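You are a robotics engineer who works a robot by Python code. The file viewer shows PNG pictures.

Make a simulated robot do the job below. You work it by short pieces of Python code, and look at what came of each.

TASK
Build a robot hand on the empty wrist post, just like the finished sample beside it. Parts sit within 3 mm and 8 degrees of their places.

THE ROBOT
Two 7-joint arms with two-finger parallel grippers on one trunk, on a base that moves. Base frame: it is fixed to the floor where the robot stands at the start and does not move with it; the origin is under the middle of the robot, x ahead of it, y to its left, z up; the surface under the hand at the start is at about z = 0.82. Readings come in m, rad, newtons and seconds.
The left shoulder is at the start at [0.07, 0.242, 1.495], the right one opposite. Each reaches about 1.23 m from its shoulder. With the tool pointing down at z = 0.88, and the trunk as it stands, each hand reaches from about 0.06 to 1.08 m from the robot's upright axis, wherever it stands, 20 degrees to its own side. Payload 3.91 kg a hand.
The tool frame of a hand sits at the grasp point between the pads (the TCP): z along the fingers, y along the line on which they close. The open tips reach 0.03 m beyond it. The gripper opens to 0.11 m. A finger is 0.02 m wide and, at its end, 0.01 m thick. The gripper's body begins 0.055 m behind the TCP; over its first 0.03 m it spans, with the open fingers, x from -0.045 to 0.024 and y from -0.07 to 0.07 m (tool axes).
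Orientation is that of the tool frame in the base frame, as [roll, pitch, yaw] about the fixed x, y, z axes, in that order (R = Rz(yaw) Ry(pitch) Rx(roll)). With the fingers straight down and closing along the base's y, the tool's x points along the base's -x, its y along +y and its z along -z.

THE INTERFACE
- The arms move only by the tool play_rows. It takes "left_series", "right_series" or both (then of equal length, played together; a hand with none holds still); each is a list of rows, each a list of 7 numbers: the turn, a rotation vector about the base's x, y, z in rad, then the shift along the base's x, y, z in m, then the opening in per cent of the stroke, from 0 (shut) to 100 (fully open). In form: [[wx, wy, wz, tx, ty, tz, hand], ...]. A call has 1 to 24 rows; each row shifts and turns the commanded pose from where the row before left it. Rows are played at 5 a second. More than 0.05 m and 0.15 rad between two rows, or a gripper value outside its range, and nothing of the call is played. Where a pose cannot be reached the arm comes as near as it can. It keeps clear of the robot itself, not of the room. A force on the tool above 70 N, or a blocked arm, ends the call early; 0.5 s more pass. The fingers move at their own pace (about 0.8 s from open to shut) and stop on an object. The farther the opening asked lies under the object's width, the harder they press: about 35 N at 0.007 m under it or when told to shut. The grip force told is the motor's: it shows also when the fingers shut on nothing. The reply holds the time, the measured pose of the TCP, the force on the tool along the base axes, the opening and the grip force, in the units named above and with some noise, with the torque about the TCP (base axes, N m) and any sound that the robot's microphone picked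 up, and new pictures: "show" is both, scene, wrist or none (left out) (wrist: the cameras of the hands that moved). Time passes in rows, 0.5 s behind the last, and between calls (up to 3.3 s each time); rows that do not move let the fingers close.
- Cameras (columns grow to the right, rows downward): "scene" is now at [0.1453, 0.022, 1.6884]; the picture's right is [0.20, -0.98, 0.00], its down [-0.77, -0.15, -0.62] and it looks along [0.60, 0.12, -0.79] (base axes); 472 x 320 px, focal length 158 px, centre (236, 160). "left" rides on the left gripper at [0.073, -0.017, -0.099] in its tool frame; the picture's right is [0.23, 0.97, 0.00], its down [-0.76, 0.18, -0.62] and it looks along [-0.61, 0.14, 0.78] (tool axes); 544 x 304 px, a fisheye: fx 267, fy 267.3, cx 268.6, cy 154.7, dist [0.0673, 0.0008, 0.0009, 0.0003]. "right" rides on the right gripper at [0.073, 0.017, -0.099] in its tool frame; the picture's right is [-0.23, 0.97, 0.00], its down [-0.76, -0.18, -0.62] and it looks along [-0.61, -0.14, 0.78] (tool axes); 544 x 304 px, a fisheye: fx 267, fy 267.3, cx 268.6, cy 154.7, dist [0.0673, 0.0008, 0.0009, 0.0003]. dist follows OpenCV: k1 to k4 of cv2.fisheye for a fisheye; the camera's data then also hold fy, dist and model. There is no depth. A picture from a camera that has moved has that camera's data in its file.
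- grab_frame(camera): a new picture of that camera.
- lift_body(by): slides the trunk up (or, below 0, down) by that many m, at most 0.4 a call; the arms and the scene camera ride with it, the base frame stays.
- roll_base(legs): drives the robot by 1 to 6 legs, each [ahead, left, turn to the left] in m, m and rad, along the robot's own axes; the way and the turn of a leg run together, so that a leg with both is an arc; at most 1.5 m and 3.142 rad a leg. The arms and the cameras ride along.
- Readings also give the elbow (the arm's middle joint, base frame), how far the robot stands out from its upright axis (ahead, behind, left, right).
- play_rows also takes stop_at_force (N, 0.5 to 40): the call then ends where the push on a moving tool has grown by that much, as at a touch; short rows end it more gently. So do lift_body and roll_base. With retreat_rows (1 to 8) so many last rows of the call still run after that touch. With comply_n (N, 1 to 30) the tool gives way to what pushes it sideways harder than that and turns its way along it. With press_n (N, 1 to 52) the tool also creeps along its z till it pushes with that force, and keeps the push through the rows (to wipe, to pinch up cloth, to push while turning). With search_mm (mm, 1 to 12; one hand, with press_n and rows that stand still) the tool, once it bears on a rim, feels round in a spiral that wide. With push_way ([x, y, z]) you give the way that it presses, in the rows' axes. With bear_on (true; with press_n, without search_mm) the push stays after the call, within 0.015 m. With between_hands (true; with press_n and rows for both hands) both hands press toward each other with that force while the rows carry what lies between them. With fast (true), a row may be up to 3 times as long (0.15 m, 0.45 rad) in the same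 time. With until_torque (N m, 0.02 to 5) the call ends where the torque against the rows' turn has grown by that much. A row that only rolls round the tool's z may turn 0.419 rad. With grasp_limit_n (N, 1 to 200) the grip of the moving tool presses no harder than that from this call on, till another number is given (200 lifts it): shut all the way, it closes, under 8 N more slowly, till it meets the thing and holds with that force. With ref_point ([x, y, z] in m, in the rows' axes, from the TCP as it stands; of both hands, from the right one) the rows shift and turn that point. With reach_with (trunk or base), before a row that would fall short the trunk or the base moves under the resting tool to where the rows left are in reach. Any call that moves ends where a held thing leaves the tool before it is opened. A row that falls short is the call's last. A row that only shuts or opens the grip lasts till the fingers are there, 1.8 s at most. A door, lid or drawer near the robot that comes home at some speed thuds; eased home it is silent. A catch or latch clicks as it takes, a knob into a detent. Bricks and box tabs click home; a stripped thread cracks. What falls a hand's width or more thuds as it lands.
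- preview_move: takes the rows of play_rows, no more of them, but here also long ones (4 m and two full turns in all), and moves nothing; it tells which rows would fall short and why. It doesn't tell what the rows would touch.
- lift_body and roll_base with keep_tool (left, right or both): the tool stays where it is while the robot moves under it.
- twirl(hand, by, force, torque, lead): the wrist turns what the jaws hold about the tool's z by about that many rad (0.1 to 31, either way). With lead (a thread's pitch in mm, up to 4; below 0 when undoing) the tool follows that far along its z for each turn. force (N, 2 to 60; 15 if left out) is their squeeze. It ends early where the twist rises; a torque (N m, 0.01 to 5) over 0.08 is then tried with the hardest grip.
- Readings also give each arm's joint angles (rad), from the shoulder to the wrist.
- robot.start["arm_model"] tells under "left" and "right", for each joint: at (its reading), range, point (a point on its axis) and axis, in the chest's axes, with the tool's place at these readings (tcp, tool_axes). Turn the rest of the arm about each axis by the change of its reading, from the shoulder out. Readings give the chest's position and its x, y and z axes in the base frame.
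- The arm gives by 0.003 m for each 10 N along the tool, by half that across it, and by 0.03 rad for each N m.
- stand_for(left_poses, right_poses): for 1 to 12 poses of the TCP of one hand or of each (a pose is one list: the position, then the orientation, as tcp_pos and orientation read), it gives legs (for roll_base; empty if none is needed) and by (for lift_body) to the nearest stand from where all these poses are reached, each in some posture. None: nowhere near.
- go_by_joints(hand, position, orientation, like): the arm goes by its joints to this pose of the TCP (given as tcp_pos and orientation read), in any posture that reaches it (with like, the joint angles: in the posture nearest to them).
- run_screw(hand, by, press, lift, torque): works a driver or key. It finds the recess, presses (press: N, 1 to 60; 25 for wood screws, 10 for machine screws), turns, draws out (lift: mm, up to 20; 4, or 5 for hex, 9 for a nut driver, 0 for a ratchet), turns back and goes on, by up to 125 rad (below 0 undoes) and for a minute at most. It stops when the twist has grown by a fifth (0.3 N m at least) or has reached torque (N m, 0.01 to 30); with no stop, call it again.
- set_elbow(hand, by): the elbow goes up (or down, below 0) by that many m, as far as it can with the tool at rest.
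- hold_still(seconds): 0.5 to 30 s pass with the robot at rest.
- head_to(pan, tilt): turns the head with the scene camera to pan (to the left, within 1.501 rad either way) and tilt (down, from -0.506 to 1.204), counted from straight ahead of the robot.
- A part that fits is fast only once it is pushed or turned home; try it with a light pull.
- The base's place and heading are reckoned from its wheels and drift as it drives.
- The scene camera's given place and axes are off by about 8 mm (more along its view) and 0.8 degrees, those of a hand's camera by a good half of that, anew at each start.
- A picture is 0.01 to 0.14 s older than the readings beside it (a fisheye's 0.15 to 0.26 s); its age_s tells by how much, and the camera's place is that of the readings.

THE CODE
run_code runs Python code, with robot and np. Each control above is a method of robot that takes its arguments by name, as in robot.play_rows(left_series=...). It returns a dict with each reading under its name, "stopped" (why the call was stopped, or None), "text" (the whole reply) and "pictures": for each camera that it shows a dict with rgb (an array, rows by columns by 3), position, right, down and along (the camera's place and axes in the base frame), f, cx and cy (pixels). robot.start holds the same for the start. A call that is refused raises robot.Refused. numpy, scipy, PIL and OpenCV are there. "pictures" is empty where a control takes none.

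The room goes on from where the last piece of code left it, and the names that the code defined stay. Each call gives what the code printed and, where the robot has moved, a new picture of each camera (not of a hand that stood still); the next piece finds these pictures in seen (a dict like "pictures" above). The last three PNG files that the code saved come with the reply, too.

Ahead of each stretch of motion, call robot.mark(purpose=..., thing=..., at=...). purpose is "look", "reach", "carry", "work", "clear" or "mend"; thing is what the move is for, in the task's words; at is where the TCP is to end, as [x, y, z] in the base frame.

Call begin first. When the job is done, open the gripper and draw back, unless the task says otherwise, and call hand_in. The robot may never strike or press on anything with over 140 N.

Request:
begin()

```text
The code runs in /workdir/runs/start0.
time_s: 0.0
left_tcp_pos: [0.6769, 0.4643, 1.1602]
left_orientation: [-3.138, -0.002, -3.141]
left_wrist_force: [-0.2, 1.1, -0.5]
left_moment: [-0.01, 0.01, 0.0]
left_finger_gap: 0.1101
left_grip_force: 0.1
left_joint angles: [0.744, 1.178, -0.836, 1.944, 1.279, -1.623, 0.646]
left_elbow: [0.245, 0.7329, 1.3371]
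right_tcp_pos: [0.8446, -0.1219, 1.058]
right_orientation: [-3.14, -0.002, 3.141]
right_wrist_force: [-0.2, 0.0, 0.2]
right_moment: [0.03, 0.03, 0.03]
right_finger_gap: 0.11
right_grip_force: 0.1
right_joint angles: [0.592, 0.11, -0.353, 1.511, 0.316, -2.021, 0.384]
right_elbow: [0.4026, -0.2894, 1.0695]
trunk travel left (down, up): [-0.94, 0.0]
robot x, y, heading: [0.0001, -0.0004, -0.001]
stands out: [0.908, 0.27, 0.831, 0.365]
chest position: [0.0128, 0.006, 1.4944]
chest axes: [[1.0, 0.0, -0.0087], [0.0, 1.0, -0.0035], [0.0087, 0.0035, 1.0]]
head pan, tilt: [0.197, 0.897]
at 0 s; pictures: scene, right, left
```

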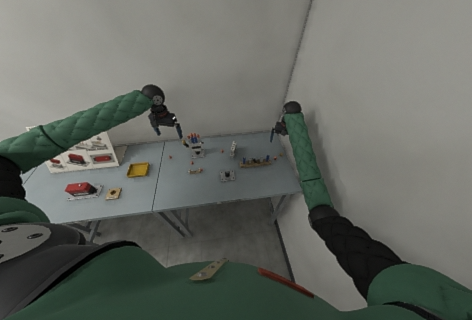

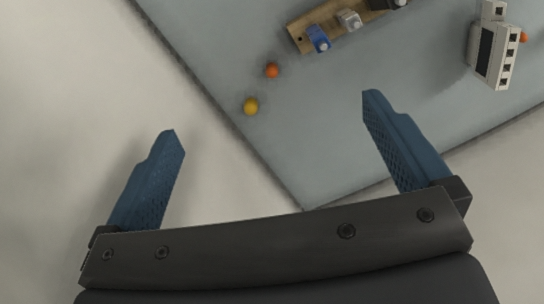

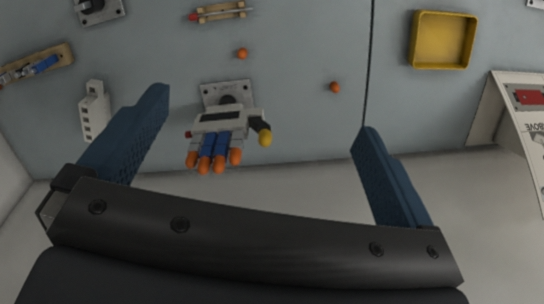

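```python
import numpy as np, cv2, os
from PIL import Image
print(os.getcwd())
print(robot.start.keys())
print(robot.start['text'])
P=robot.start['pictures']
for k,v in P.items():
    print(k,{a:(b if a!='rgb' else b.shape) for a,b in v.items()})
def up(rgb,name,box=None,s=3):
    im=Image.fromarray(np.asarray(rgb).astype(np.uint8))
    if box: im=im.crop(box)
    im=im.resize((int(im.width*s),int(im.height*s)),Image.BICUBIC)
    im.save(name)
up(P['scene']['rgb'],'a.png',(20,100,320,240),5)
up(P['left']['rgb'],'b.png',None,3)
up(P['right']['rgb'],'c.png',None,3)
print(robot.start['arm_model'])
```

```text
/workdir/runs/start0
dict_keys(['stopped', 'text', 'time_s', 'left_tcp_pos', 'left_orientation', 'left_wrist_force', 'left_moment', 'left_finger_gap', 'left_grip_force', 'left_joint angles', 'left_elbow', 'right_tcp_pos', 'right_orientation', 'right_wrist_force', 'right_moment', 'right_finger_gap', 'right_grip_force', 'right_joint angles', 'right_elbow', 'trunk travel left (down, up)', 'robot x, y, heading', 'stands out', 'chest position', 'chest axes', 'head pan, tilt', 'pictures', 'arm_model'])
time_s: 0.0
left_tcp_pos: [0.6769, 0.4643, 1.1602]
left_orientation: [-3.138, -0.002, -3.141]
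left_wrist_force: [-0.2, 1.1, -0.5]
left_moment: [-0.01, 0.01, 0.0]
left_finger_gap: 0.1101
left_grip_force: 0.1
left_joint angles: [0.744, 1.178, -0.836, 1.944, 1.279, -1.623, 0.646]
left_elbow: [0.245, 0.7329, 1.3371]
right_tcp_pos: [0.8446, -0.1219, 1.058]
right_orientation: [-3.14, -0.002, 3.141]
right_wrist_force: [-0.2, 0.0, 0.2]
right_moment: [0.03, 0.03, 0.03]
right_finger_gap: 0.11
right_grip_force: 0.1
right_joint angles: [0.592, 0.11, -0.353, 1.511, 0.316, -2.021, 0.384]
right_elbow: [0.4026, -0.2894, 1.0695]
trunk travel left (down, up): [-0.94, 0.0]
robot x, y, heading: [0.0001, -0.0004, -0.001]
stands out: [0.908, 0.27, 0.831, 0.365]
chest position: [0.0128, 0.006, 1.4944]
chest axes: [[1.0, 0.0, -0.0087], [0.0, 1.0, -0.0035], [0.0087, 0.0035, 1.0]]
head pan, tilt: [0.197, 0.897]
scene {'position': array([0.1453, 0.022 , 1.6884]), 'right': array([ 0.1953, -0.9807,  0.0017]), 'down': array([-0.772 , -0.1548, -0.6164]), 'along': array([ 0.6048,  0.1191, -0.7874]), 'f': 158.3, 'cx': 236.0, 'cy': 160.0, 'age_s': 0.048, 'rgb': (320, 472, 3)}
right {'position': array([ 0.7699, -0.1055,  1.1551]), 'right': array([ 0.227 ,  0.9738, -0.0017]), 'down': array([ 0.7628, -0.1767,  0.6219]), 'along': array([ 0.6054, -0.1425, -0.7831]), 'f': 267.0, 'cx': 268.6, 'cy': 154.7, 'fy': 267.3, 'dist': array([0.0673, 0.0008, 0.0009, 0.0003]), 'model': 'fisheye', 'age_s': 0.201, 'rgb': (304, 544, 3)}
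left {'position': array([0.604 , 0.4459, 1.259 ]), 'right': array([-2.277e-01,  9.738e-01,  3.000e-04]), 'down': array([0.7618, 0.178 , 0.6229]), 'along': array([ 0.6065,  0.142 , -0.7823]), 'f': 267.0, 'cx': 268.6, 'cy': 154.7, 'fy': 267.3, 'dist': array([0.0673, 0.0008, 0.0009, 0.0003]), 'model': 'fisheye', 'age_s': 0.22, 'rgb': (304, 544, 3)}
{'left': {'at': [0.74438, 1.1781, -0.83584, 1.9443, 1.28002, -1.62281, 0.64595], 'range': [[-1.15192, 2.96706], [-0.40143, 2.56563], [-2.56563, 2.56563], [0.03491, 2.51327], [-2.86234, 2.86234], [-2.00713, 2.00713], [-3.00197, 3.00197]], 'point': [[0.0569, 0.1506, 0.0018], [0.0569, 0.2373, 0.0021], [0.0994, 0.3873, -0.0427], [0.234, 0.7269, -0.1487], [0.3833, 0.6589, -0.1491], [0.6536, 0.4547, -0.1283], [0.6545, 0.455, -0.1833]], 'axis': [[0.0, -1.0, -0.0035], [0.7296, -0.0024, 0.6839], [-0.2617, -0.9249, 0.276], [-0.1176, -0.2533, -0.9602], [-0.7964, 0.6016, -0.0612], [-0.602, -0.7984, -0.0144], [-0.016, -0.0059, 0.9999]], 'slides': [False, False, False, False, False, False, False], 'tcp': [0.6567, 0.4558, -0.3183], 'tool_axes': [[-0.9999, 0.0001, -0.016], [0.0, 1.0, 0.0059], [0.016, 0.0059, -0.9999]]}, 'right': {'at': [0.59236, 0.11013, -0.35343, 1.51146, 0.31521, -2.02127, 0.3845], 'range': [[-1.15192, 2.96706], [-0.40143, 2.56563], [-2.56563, 2.56563], [0.03491, 2.51327], [-2.86234, 2.86234], [-2.00713, 2.00713], [-3.00197, 3.00197]], 'point': [[0.057, -0.1611, 0.0007], [0.057, -0.2477, 0.0004], [0.1482, -0.2651, -0.1326], [0.3905, -0.2929, -0.4245], [0.5417, -0.2441, -0.384], [0.8225, -0.1303, -0.2309], [0.8234, -0.13, -0.2859]], 'axis': [[0.0, -1.0, -0.0035], [-0.8247, 0.0019, -0.5656], [0.5621, -0.1071, -0.8201], [0.227, -0.9335, 0.2776], [0.8272, 0.3353, 0.4509], [0.3752, -0.927, 0.001], [0.0164, 0.0056, -0.9998]], 'slides':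 [False, False, False, False, False, False, False], 'tcp': [0.8256, -0.1292, -0.4209], 'tool_axes': [[-0.9999, 0.0, -0.0164], [-0.0001, 1.0, 0.0056], [0.0164, 0.0056, -0.9998]]}}
at 0 s; pictures: a.png, b.png, c.png
```

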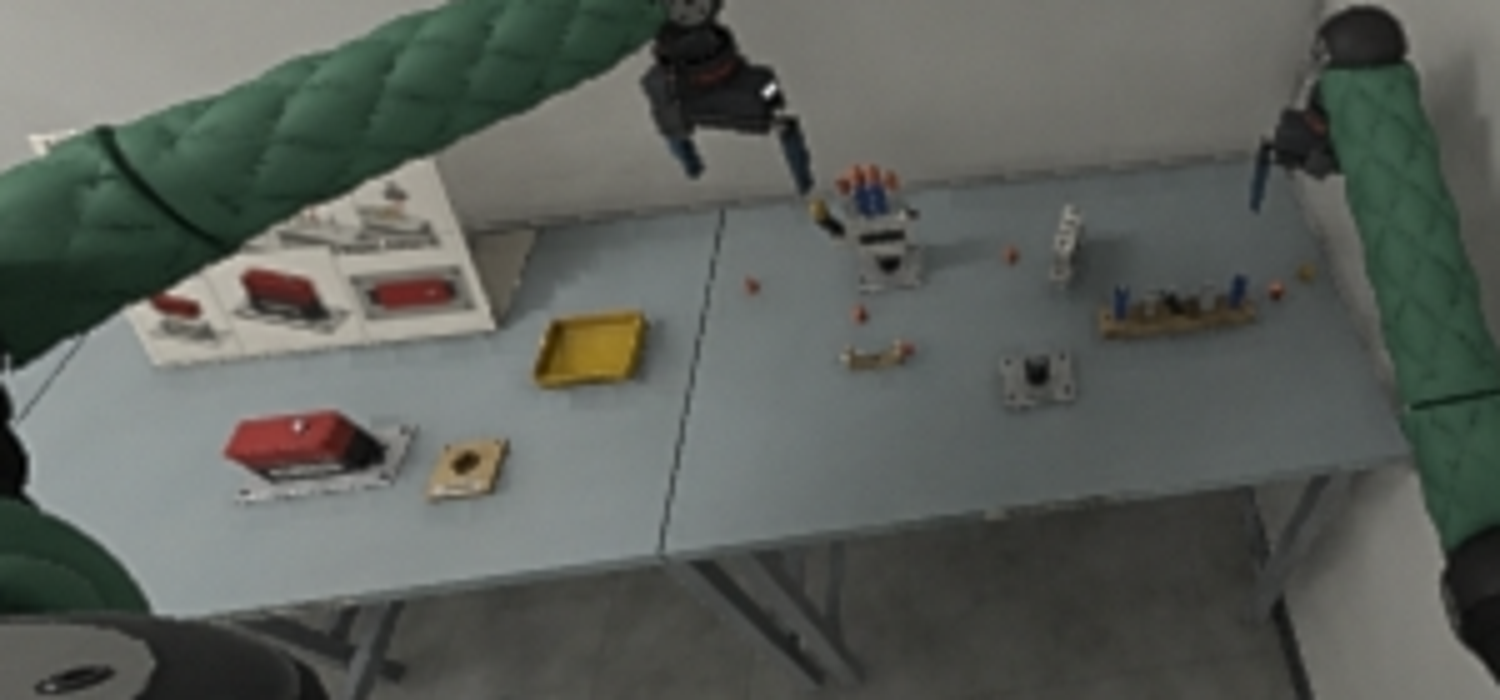

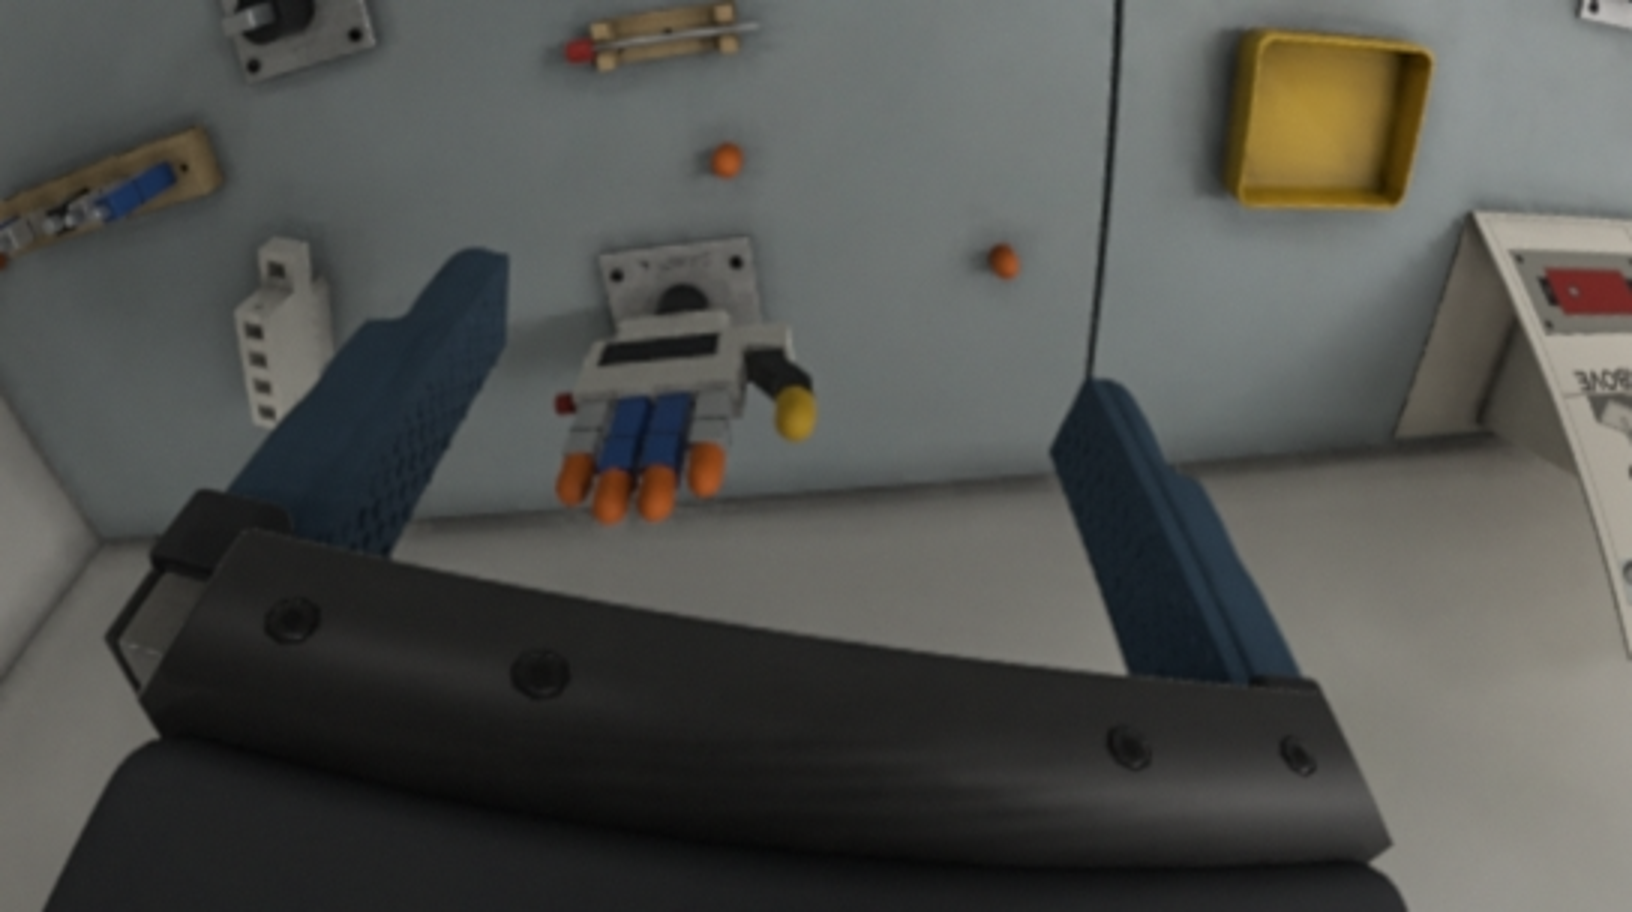

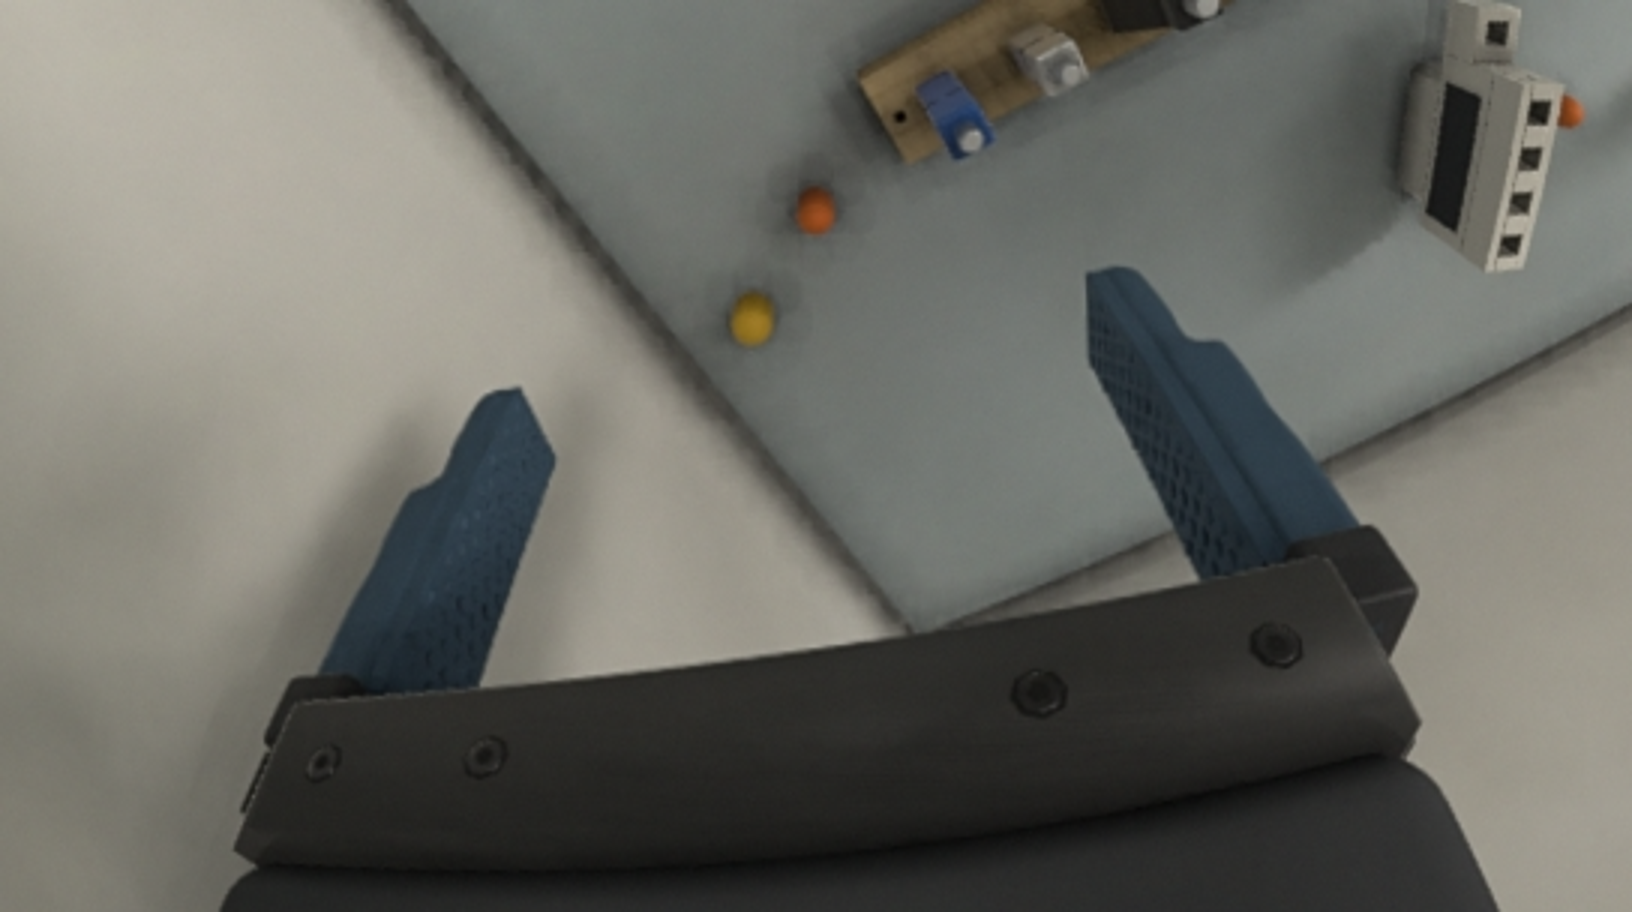

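```python
from scipy.spatial.transform import Rotation as Rot
from PIL import ImageDraw
def camR(p): return np.array([p['right'],p['down'],p['along']]).T
def ray(p,u,v):
    x=(u-p['cx'])/p['f']; y=(v-p['cy'])/p.get('fy',p['f'])
    if p.get('model')=='fisheye':
        k=p['dist']; td=np.hypot(x,y); t=td
        for _ in range(20):
            t=td/(1+k[0]*t**2+k[1]*t**4+k[2]*t**6+k[3]*t**8)
        d=np.array([np.sin(t)*x/max(td,1e-9),np.sin(t)*y/max(td,1e-9),np.cos(t)])
    else:
        d=np.array([x,y,1.]); d/=np.linalg.norm(d)
    d=camR(p)@d
    return d/np.linalg.norm(d)
def proj(p,X):
    X=np.atleast_2d(np.asarray(X,float))
    c=(X-p['position'])@np.linalg.inv(camR(p)).T
    if p.get('model')=='fisheye':
        k=p['dist']; r=np.hypot(c[:,0],c[:,1]); t=np.arctan2(r,c[:,2])
        td=t*(1+k[0]*t**2+k[1]*t**4+k[2]*t**6+k[3]*t**8)
        s=td/np.maximum(r,1e-9)
        return np.stack([p['cx']+p['f']*s*c[:,0],p['cy']+p['fy']*s*c[:,1]],1)
    return np.stack([p['cx']+p['f']*c[:,0]/c[:,2],p['cy']+p['f']*c[:,1]/c[:,2]],1)
def onz(p,u,v,z):
    d=ray(p,u,v); return p['position']+d*(z-p['position'][2])/d[2]
def tri(obs):
    A=np.zeros((3,3)); b=np.zeros(3); L=[]
    for p,u,v in obs:
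        d=ray(p,u,v); M=np.eye(3)-np.outer(d,d); A+=M; b+=M@p['position']; L.append((M,p['position']))
    X=np.linalg.solve(A,b)
    return X,[round(float(np.linalg.norm(M@(X-o)))*1000,1) for M,o in L]
np.set_printoptions(precision=4,suppress=True,linewidth=160)
S=P['scene'];L=P['left'];R_=P['right']
def sc(u,v): return (20+u/5-0.5,100+v/5-0.5)
for n,(u,v) in dict(post=(1037,380),sample=(890,272),palm=(1063,270),rackL=(1103,328),rackR=(1255,312),cap1=(752,287),cap2=(861,315),cap3=(1011,256),cap4=(1276,291),capY=(1305,272),pin=(875,358),frontL=(663,555),frontR=(1403,457),backR=(1275,152),backL=(722,208)).items():
    print(n,onz(S,*sc(u,v),0.82))
print('left')
for n,(u,v) in dict(cap1=(1003,261),cap2=(727,160),postc1=(253,66),postc2=(355,34),s1=(616,275),s2=(736,262),rackhole=(184,168),pinhead=(579,50),pinend=(758,27),corner=(103,543)).items():
    print(n,onz(L,u/3-.5,v/3-.5,0.825))
print('right')
for n,(u,v) in dict(cap4=(816,210),capY=(752,319),cap3=(1571,111),rackhole=(900,117),corner=(912,630)).items():
    print(n,onz(R_,u/3-.5,v/3-.5,0.825))
print(tri([(L,103/3-.5,543/3-.5),(R_,912/3-.5,630/3-.5)]))
def avg(cam,n=8):
    fr=[robot.grab_frame(camera=cam) for _ in range(n)]
    p=dict(fr[-1]['pictures'][cam])
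    p['rgb']=np.mean([f['pictures'][cam]['rgb'].astype(float) for f in fr],0)
    for k in ['position','right','down','along']:
        p[k]=np.mean([f['pictures'][cam][k] for f in fr],0)
    return p
r=robot.grab_frame(camera='scene'); print(r.keys()); print(r['text'])
```

```text
post [0.6758 0.1862 0.82  ]
sample [0.8125 0.4352 0.82  ]
palm [0.8651 0.1925 0.82  ]
rackL [0.7746 0.1174 0.82  ]
rackR [ 0.8428 -0.0835  0.82  ]
cap1 [0.7477 0.6169 0.82  ]
cap2 [0.731  0.4478 0.82  ]
cap3 [0.8764 0.2726 0.82  ]
cap4 [ 0.8862 -0.1102  0.82  ]
capY [ 0.9298 -0.1494  0.82  ]
pin [0.6672 0.4038 0.82  ]
frontL [0.3701 0.5417 0.82  ]
frontR [ 0.6558 -0.2731  0.82  ]
backR [ 1.1814 -0.0947  0.82  ]
backL [0.8842 0.732  0.82  ]
left
cap1 [0.7635 0.6023 0.825 ]
cap2 [0.742 0.433 0.825]
postc1 [0.7264 0.146  0.825 ]
postc2 [0.7028 0.2146 0.825 ]
s1 [0.8249 0.3802 0.825 ]
s2 [0.8017 0.4494 0.825 ]
rackhole [0.796  0.0856 0.825 ]
pinhead [0.6964 0.3445 0.825 ]
pinend [0.6673 0.4349 0.825 ]
corner [ 1.1903 -0.1217  0.825 ]
right
cap4 [ 0.8897 -0.1302  0.825 ]
capY [ 0.9349 -0.1709  0.825 ]
cap3 [0.8908 0.2584 0.825 ]
rackhole [ 0.8571 -0.0876  0.825 ]
corner [ 1.171  -0.1307  0.825 ]
(array([ 1.196 , -0.1316,  0.8128]), [6.5, 6.5])
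dict_keys(['stopped', 'text', 'taken', 'pictures'])
taken
at 0 s; pictures: none, as the robot has not moved
```

```python
S0=avg('scene',12);L0=avg('left',12);R0=avg('right',12)
def up(rgb,name,box=None,s=3,gain=1.0,gamma=1.0):
    a=np.asarray(rgb).astype(np.float32)
    if box: a=a[box[1]:box[3],box[0]:box[2]]
    a=cv2.resize(a,None,fx=s,fy=s,interpolation=cv2.INTER_CUBIC)
    a=255*np.clip(a*gain/255,0,1)**gamma
    Image.fromarray(a.astype(np.uint8)).save(name)
up(S0['rgb'],'a.png',(160,120,300,195),11,1.3)
up(L0['rgb'],'b.png',(160,0,300,190),7,1.4)
up(R0['rgb'],'c.png',(230,0,544,130),5,1.3)
```

```text
at 0 s; pictures: a.png, b.png, c.png
```

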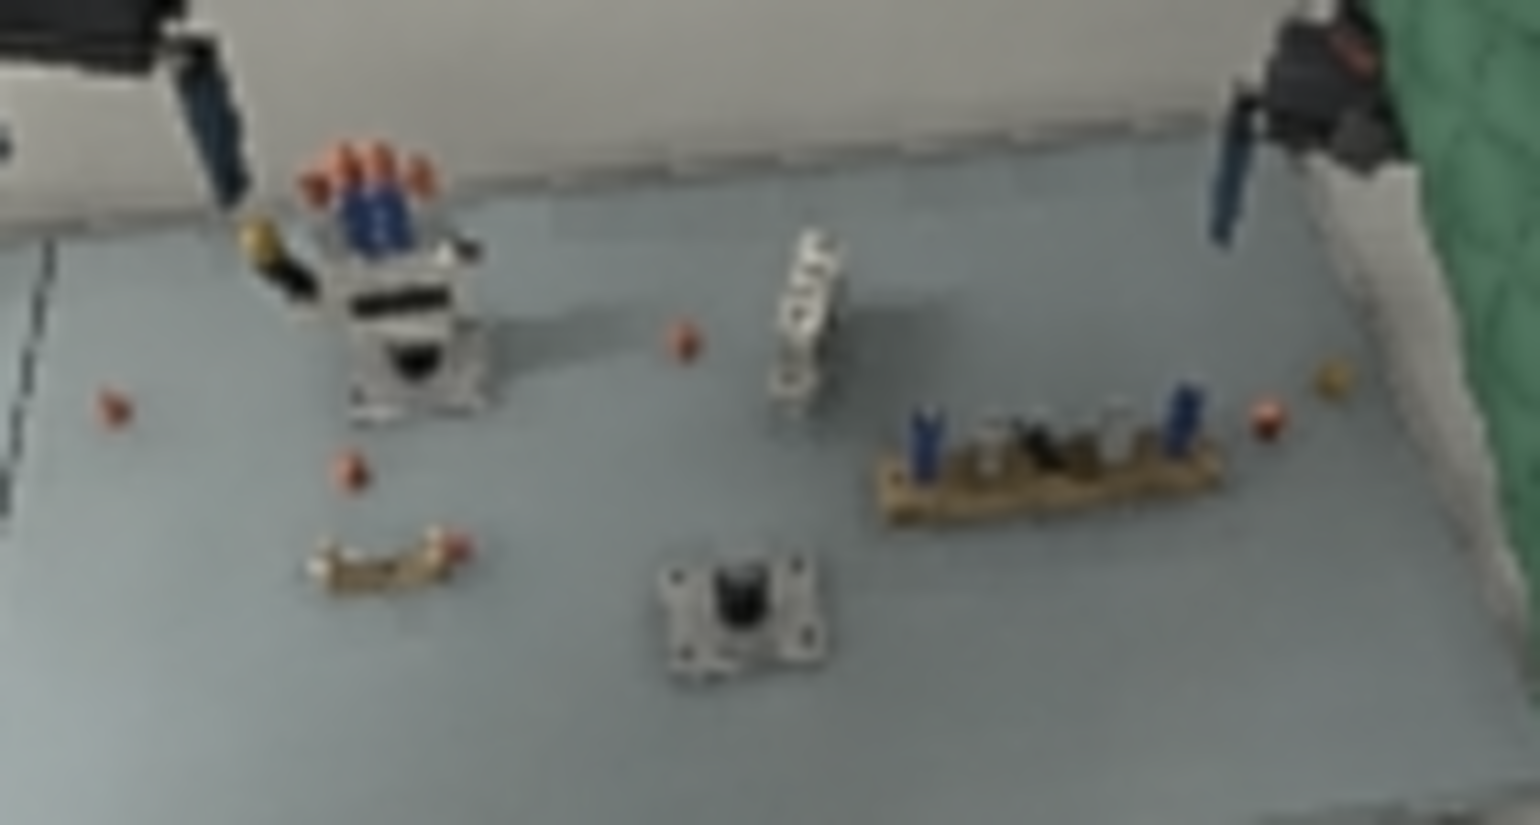

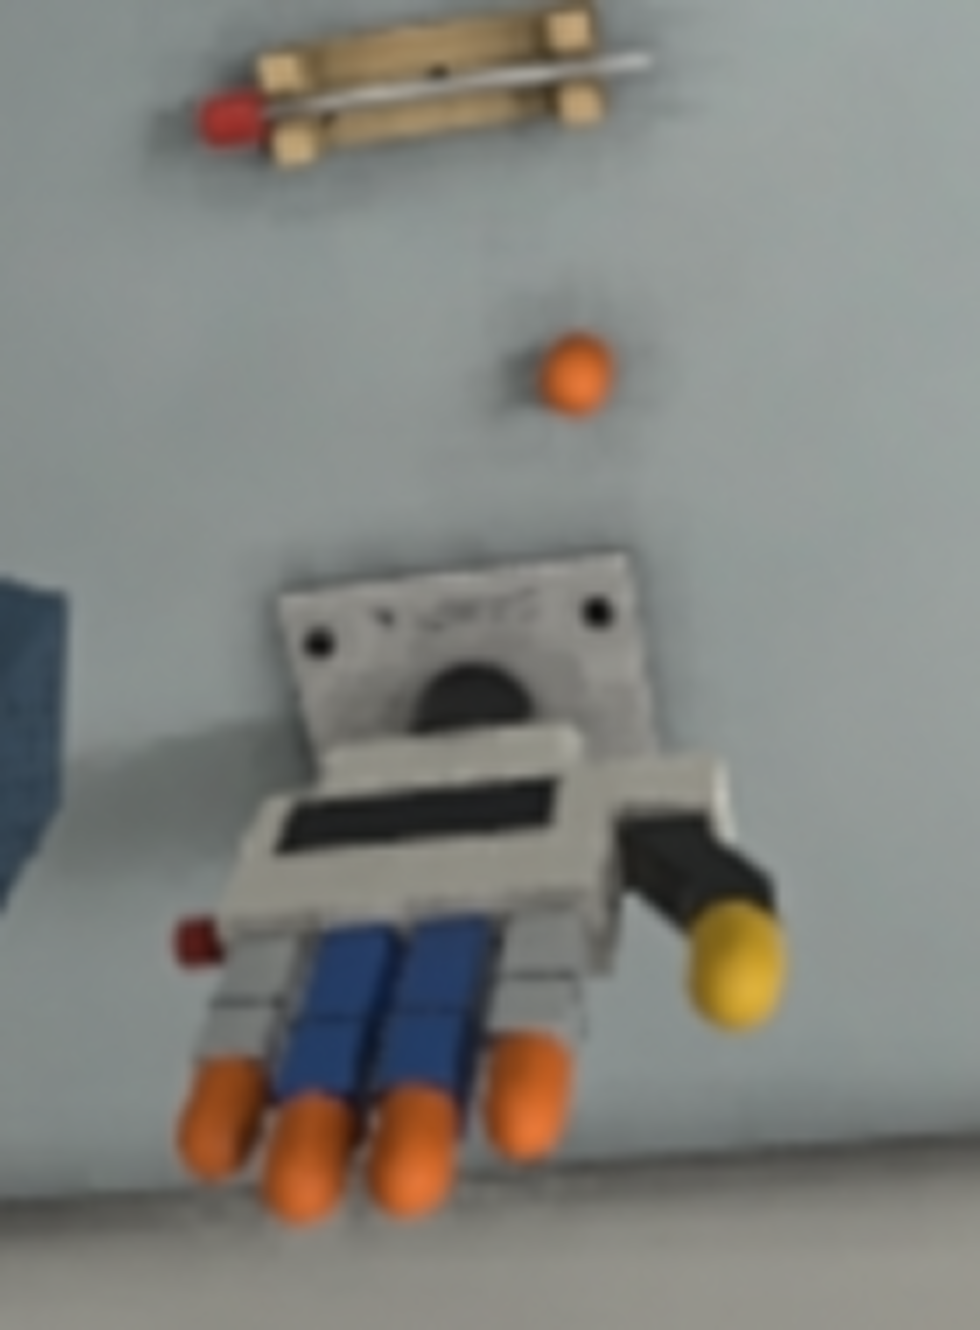

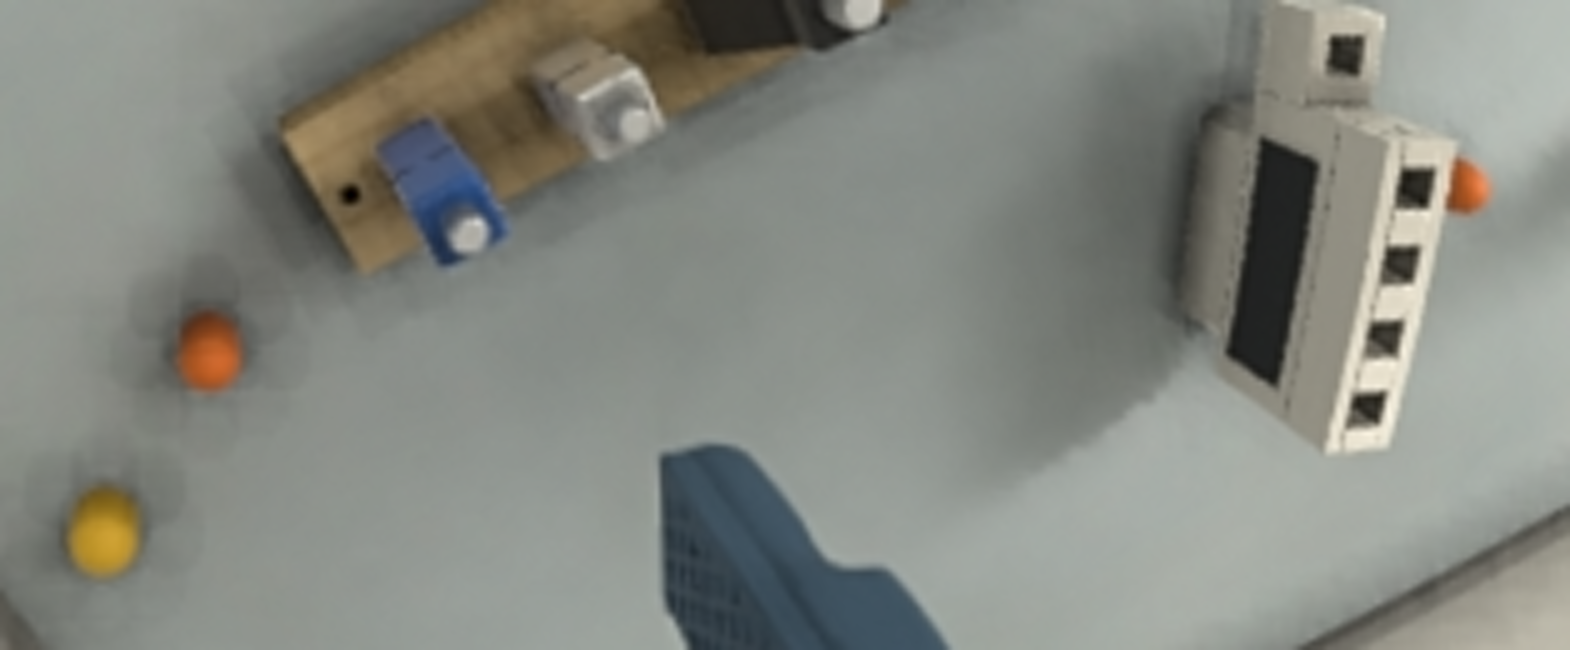

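```python
up(S0['rgb'],'a.png',(200,0,472,320),4,1.3)
up(L0['rgb'],'b.png',(0,0,160,230),6,1.4)
# table edge along wall from the right cam
for z in (0.815,0.82):
    a=onz(R0,415/3-.5,0,z); b=onz(R0,912/3-.5,622/3-.5,z); print(a,b,np.degrees(np.arctan2(*(b-a)[1::-1])))
    a=onz(R0,380/3-.5,0,z); b=onz(R0,880/3-.5,622/3-.5,z); print(a,b,np.degrees(np.arctan2(*(b-a)[1::-1])))
def Rof(o): return Rot.from_euler('xyz',o).as_matrix()
def down(yaw): # yaw: heading the camera looks to
    return Rot.from_euler('xyz',[np.pi,0,np.pi+yaw]).as_matrix()
cur={h:(np.array(robot.start[h+'_tcp_pos']),Rof(robot.start[h+'_orientation'])) for h in ('left','right')}
def longrow(p0,R0_,p1,R1,g=100):
    return list(Rot.from_matrix(R1@R0_.T).as_rotvec())+list(np.array(p1)-p0)+[g]
r=robot.preview_move(left_series=[longrow(*cur['left'],[0.6,0.17,1.03],down(0.33))]); print(r)
r=robot.preview_move(right_series=[longrow(*cur['right'],[0.6,0.0,1.03],down(1.0))]); print(r)
```

```text
[ 0.7561 -0.2705  0.815 ] [ 1.1751 -0.1304  0.815 ] 18.491194545166053
[ 0.7502 -0.2858  0.815 ] [ 1.17   -0.1508  0.815 ] 17.828767704625772
[ 0.7563 -0.2681  0.82  ] [ 1.1691 -0.13    0.82  ] 18.491194545166056
[ 0.7504 -0.2831  0.82  ] [ 1.1641 -0.1501  0.82  ] 17.82876770462578
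{'stopped': None, 'text': 'every row is in reach', 'every row is in reach': '', 'pictures': {}}
{'stopped': None, 'text': 'every row is in reach', 'every row is in reach': '', 'pictures': {}}
at 0 s; pictures: scene, a.png, b.png
```

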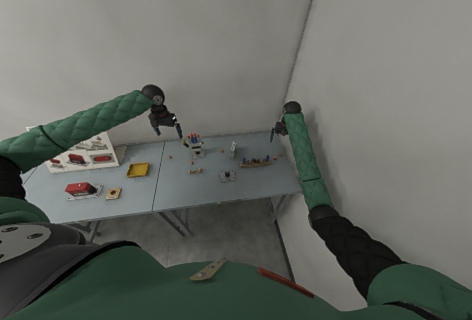

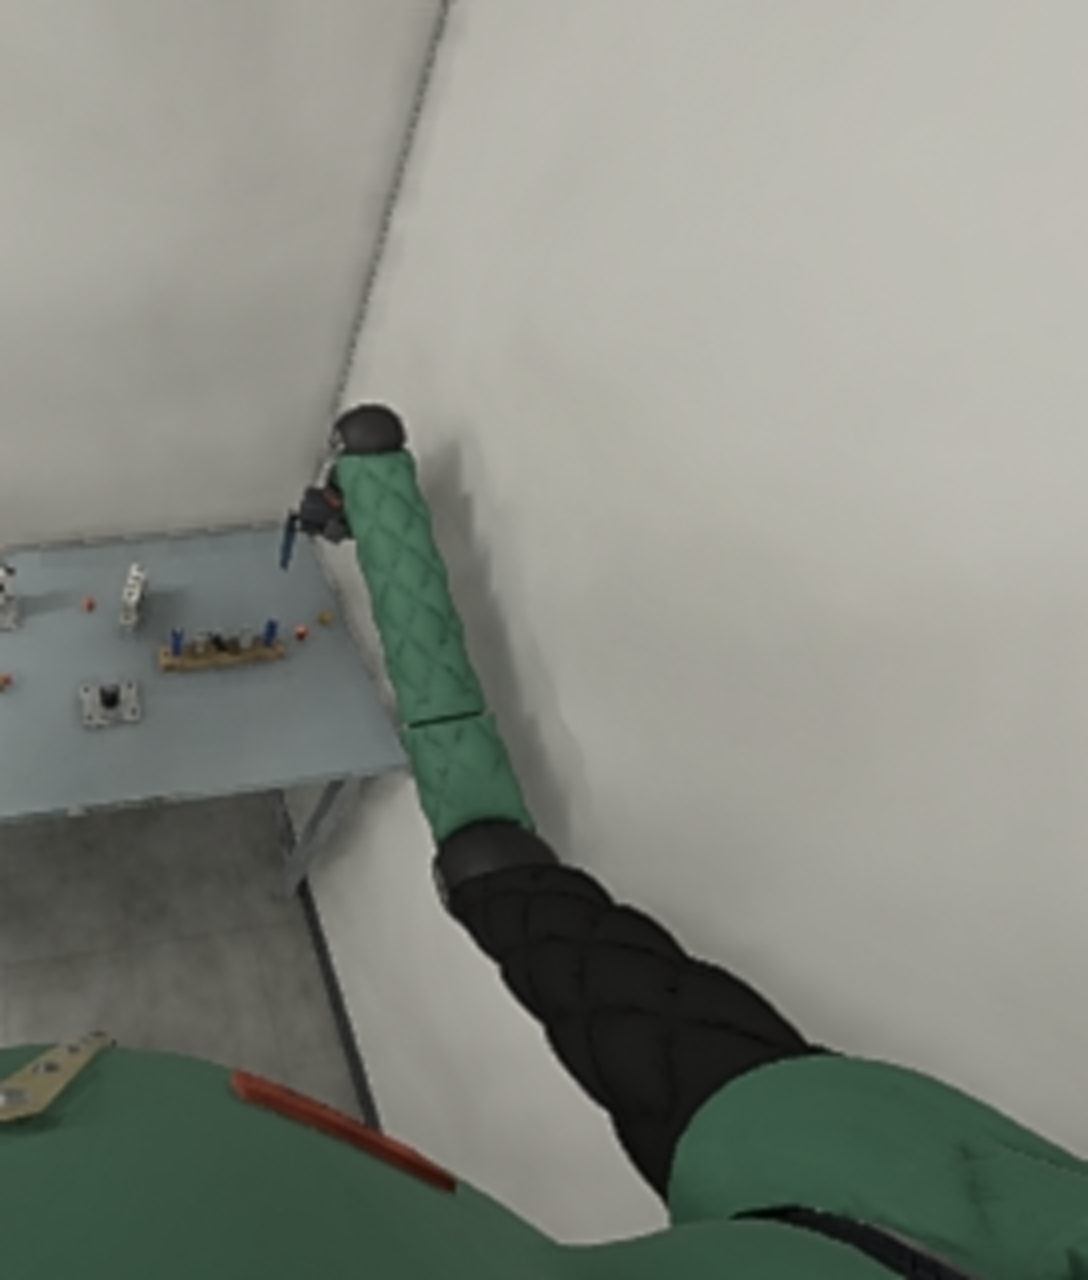

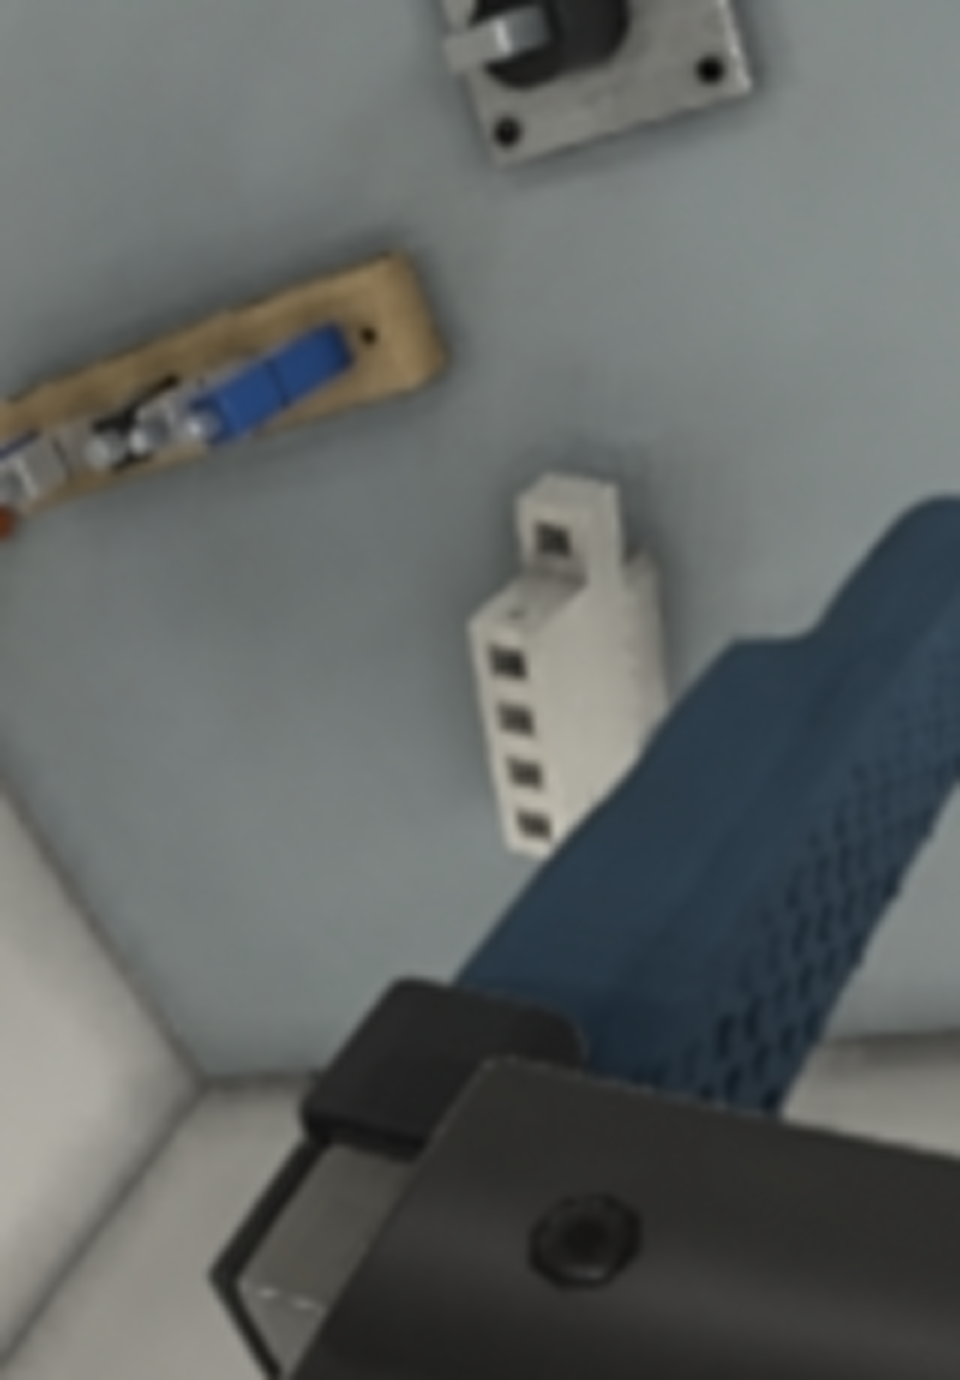

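```python
def px(u,v,box,s): return ((u+.5)/s-.5+box[0],(v+.5)/s-.5+box[1])
for a,b in zip([(507,663),(515,719),(524,773),(533,825),(552,540),(368,335)],[(1415,188),(1400,265),(1383,338),(1366,409),(1346,55)]):
    print(tri([(L0,*px(*a,(0,0),6)),(R0,*px(*b,(230,0),5))]))
psi=np.radians(18.5); e1=np.array([np.cos(psi),np.sin(psi),0]); e2=np.array([-np.sin(psi),np.cos(psi),0]); ez=np.array([0,0,1.])
def tf(X): X=np.asarray(X); return np.array([X@e1,X@e2,X[2]])
for uv in [(308,885),(382,1130)]:
    X=onz(S0,*px(*uv,(200,0),4),0.08); print(X,tf(X))
print(tf([1.175,-0.13,0.82]),tf(robot.start['right_elbow']),tf([0.935,-0.168,0.82]))

cmd={h:[cur[h][0].copy(),cur[h][1].copy(),100.] for h in cur}
last=dict(robot.start)
def meas(h,r=None):
    r=r or last
    return np.array(r[h+'_tcp_pos']),Rof(r[h+'_orientation'])
def plan(h,wps,step=0.035,rstep=0.12,ease=True,nmin=1):
    # wps: list of (pos,R,grip); rounded polyline, eased ends
    pts=[tuple(cmd[h])]+[(np.array(p,float),R,g) for p,R,g in wps]
    seg=[max(np.linalg.norm(b[0]-a[0])/step,Rot.from_matrix(b[1]@a[1].T).magnitude()/rstep,1e-3) for a,b in zip(pts[:-1],pts[1:])]
    T=np.concatenate([[0],np.cumsum(seg)])
    n=max(nmin,int(np.ceil(T[-1]*(1.2 if ease else 1))))
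    w=np.ones(n)
    if ease and n>=4: w[0]=w[-1]=0.5
    if ease and n>=8: w[0]=w[-1]=0.4; w[1]=w[-2]=0.8
    ts=np.cumsum(w)/w.sum()*T[-1]
    out=[]
    for t in ts:
        i=min(np.searchsorted(T,t,side='left')-1,len(seg)-1); i=max(i,0); f=min(1,(t-T[i])/seg[i]); a,b=pts[i],pts[i+1]
        out.append((a[0]+(b[0]-a[0])*f,Rot.from_rotvec(Rot.from_matrix(b[1]@a[1].T).as_rotvec()*f).as_matrix()@a[1],a[2]+(b[2]-a[2])*f))
    return out
def torows(h,poses):
    p,R,g=cmd[h]; rows=[]
    for q,Q,gg in poses:
        rows.append([float(x) for x in list(Rot.from_matrix(Q@R.T).as_rotvec())+list(q-p)+[min(100,max(0,gg))]]); p,R=q,Q
    return rows
def brief(r,hs):
    print('t',r['time_s'],'stopped:',r['stopped'])
    for h in hs:
        p,R=meas(h,r)
        print(h,'pos',p,'err mm',np.round((p-cmd[h][0])*1000,1),'rot err deg',np.round(np.degrees(Rot.from_matrix(R@cmd[h][1].T).as_rotvec()),2),'F',r[h+'_wrist_force'],'M',r[h+'_moment'],'gap',r[h+'_finger_gap'],'gf',r[h+'_grip_force'],'elbow',tf(r[h+'_elbow']),'q',r[h+'_joint angles'])
    known=('time_s','left_','right_','trunk','robot x','stands','chest','head')
    for l in r['text'].split('\n'):
        if not l.startswith(known): print('  >',l)
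def play(poses,check=True,**kw):
    global last
    hs=list(poses); n=max(len(v) for v in poses.values())
    poses={h:list(v)+[v[-1]]*(n-len(v)) for h,v in poses.items()}
    for i in range(0,n,24):
        ser={h+'_series':torows(h,poses[h][i:i+24]) for h in hs}
        if check:
            pv=robot.preview_move(**ser)
            if 'every row is in reach' not in pv['text']: print('PREVIEW',pv['text']); return None
        r=robot.play_rows(**ser,**kw); last=r
        for h in hs: cmd[h]=list(poses[h][i:i+24][-1])
        brief(r,hs)
        if r['stopped']:
            for h in hs: cmd[h][0],cmd[h][1]=meas(h,r)
            break
    return r
views={}
def snap(name,h,n=8):
    p=avg(h,n); p['hand']=h; p['tcp'],p['R']=meas(h); p['gap']=last[h+'_finger_gap']; views[name]=p; return p
for n_,p_,h in (('L0',L0,'left'),('R0',R0,'right')):
    p_['hand']=h; p_['tcp'],p_['R']=meas(h); p_['gap']=0.11; views[n_]=p_
    print(p_['R'].T@(p_['position']-p_['tcp']), p_['R'].T@camR(p_))
fr=[robot.grab_frame(camera='left')['pictures']['left'] for _ in range(4)]
for f in fr: print(f['position'],f['along'],f['right'])
```

```text
(array([0.8676, 0.17  , 0.8882]), [0.2, 0.2])
(array([0.8875, 0.1693, 0.8883]), [0.1, 0.1])
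(array([0.9075, 0.1686, 0.888 ]), [0.2, 0.2])
(array([0.9276, 0.168 , 0.888 ]), [0.4, 0.4])
(array([0.8423, 0.171 , 0.8565]), [0.3, 0.3])
[ 0.7077 -0.2797  0.08  ] [ 0.5823 -0.4898  0.08  ]
[ 0.25   -0.4451  0.08  ] [ 0.0958 -0.5015  0.08  ]
[ 1.073  -0.4961  0.82  ] [ 0.29   -0.4022  1.0695] [ 0.8334 -0.456   0.82  ]
[ 0.0731 -0.0187 -0.0986] [[ 0.2271 -0.7607 -0.6081]
 [ 0.9739  0.1753  0.1444]
 [-0.0033 -0.6251  0.7806]]
[ 0.0749  0.0162 -0.097 ] [[-0.2264 -0.7617 -0.607 ]
 [ 0.9739 -0.1772 -0.1409]
 [-0.0003 -0.6231  0.7821]]
[0.604  0.4459 1.259 ] [ 0.6065  0.142  -0.7823] [-0.2277  0.9738  0.0003]
[0.604  0.4459 1.259 ] [ 0.6065  0.142  -0.7823] [-0.2277  0.9738  0.0003]
[0.604  0.4459 1.259 ] [ 0.6065  0.142  -0.7823] [-0.2277  0.9738  0.0003]
[0.604  0.4459 1.259 ] [ 0.6065  0.142  -0.7823] [-0.2277  0.9738  0.0003]
at 0 s; pictures: none, as the robot has not moved
```

```python
robot.mark(purpose='reach',thing='palm',at=[0.895,0.169,0.895])
r=play({'left':plan('left',[([0.655,0.32,1.07],down(0),90)])})
A=snap('L1','left')
print(A['R'].T@(A['position']-A['tcp']), A['R'].T@camR(A))
up(A['rgb'],'a.png',(0,0,544,230),3,1.35)
```

```text
t 2.4 stopped: None
left pos [0.6552 0.3182 1.073 ] err mm [ 0.2 -1.8  3. ] rot err deg [-0.09 -0.17  0.03] F [0.4, 0.0, -0.1] M [0.03, 0.06, 0.0] gap 0.0989 gf 0.1 elbow [0.4932 0.5451 1.2549] q [0.686, 0.977, -0.929, 2.014, 1.093, -1.627, 0.866]
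  > left joints allow a turn about the tool's z of: [3.84, -2.443]
[ 0.0728 -0.0172 -0.099 ] [[ 0.2265 -0.7623 -0.6064]
 [ 0.9739  0.1778  0.1405]
 [ 0.0007 -0.6225  0.7826]]
at 2 s; pictures: scene, left, a.png
```

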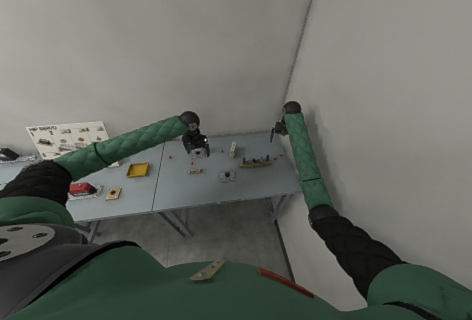

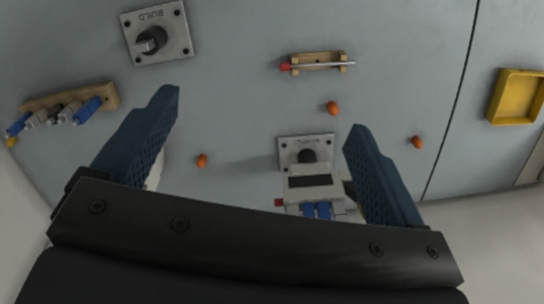

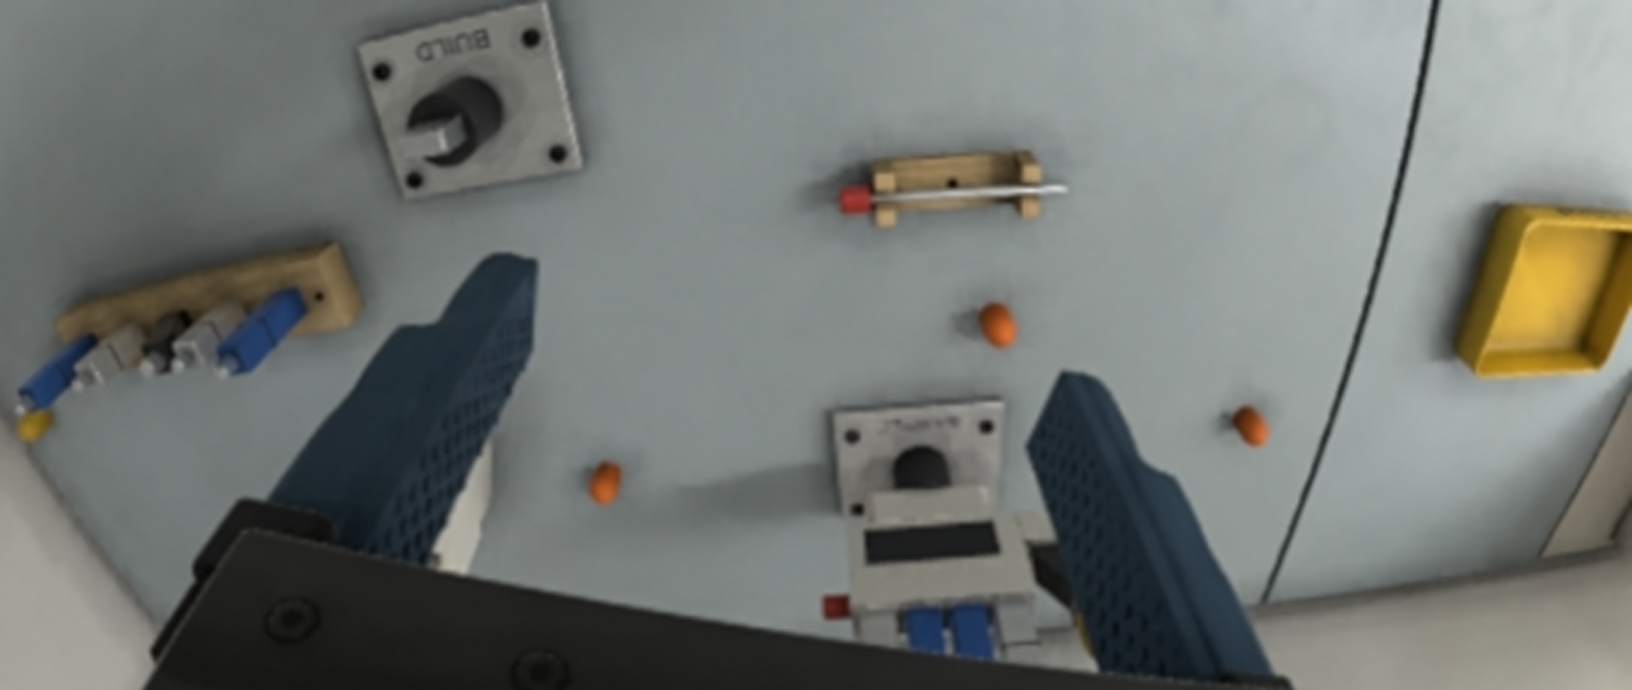

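```python
r=play({'left':plan('left',[([0.665,0.185,0.975],down(0),80)])})
A=snap('L2','left')
print(A['R'].T@(A['position']-A['tcp']), A['R'].T@camR(A))
up(A['rgb'],'a.png',(0,0,544,230),3,1.35)
```

```text
t 5.3 stopped: None
left pos [0.6644 0.1849 0.9758] err mm [-0.6 -0.1  0.8] rot err deg [ 0.38 -0.12 -0.15] F [-0.5, 0.4, -0.5] M [0.01, -0.04, -0.02] gap 0.0877 gf 0.0 elbow [0.5147 0.4382 1.1733] q [0.668, 0.728, -1.054, 1.894, 0.911, -1.616, 0.972]
  > left joints allow a turn about the tool's z of: [4.189, -2.618]
[ 0.0734 -0.0166 -0.0988] [[ 0.2281 -0.7624 -0.6057]
 [ 0.9736  0.1789  0.1417]
 [ 0.0003 -0.6219  0.7831]]
at 5 s; pictures: scene, left, a.png
```

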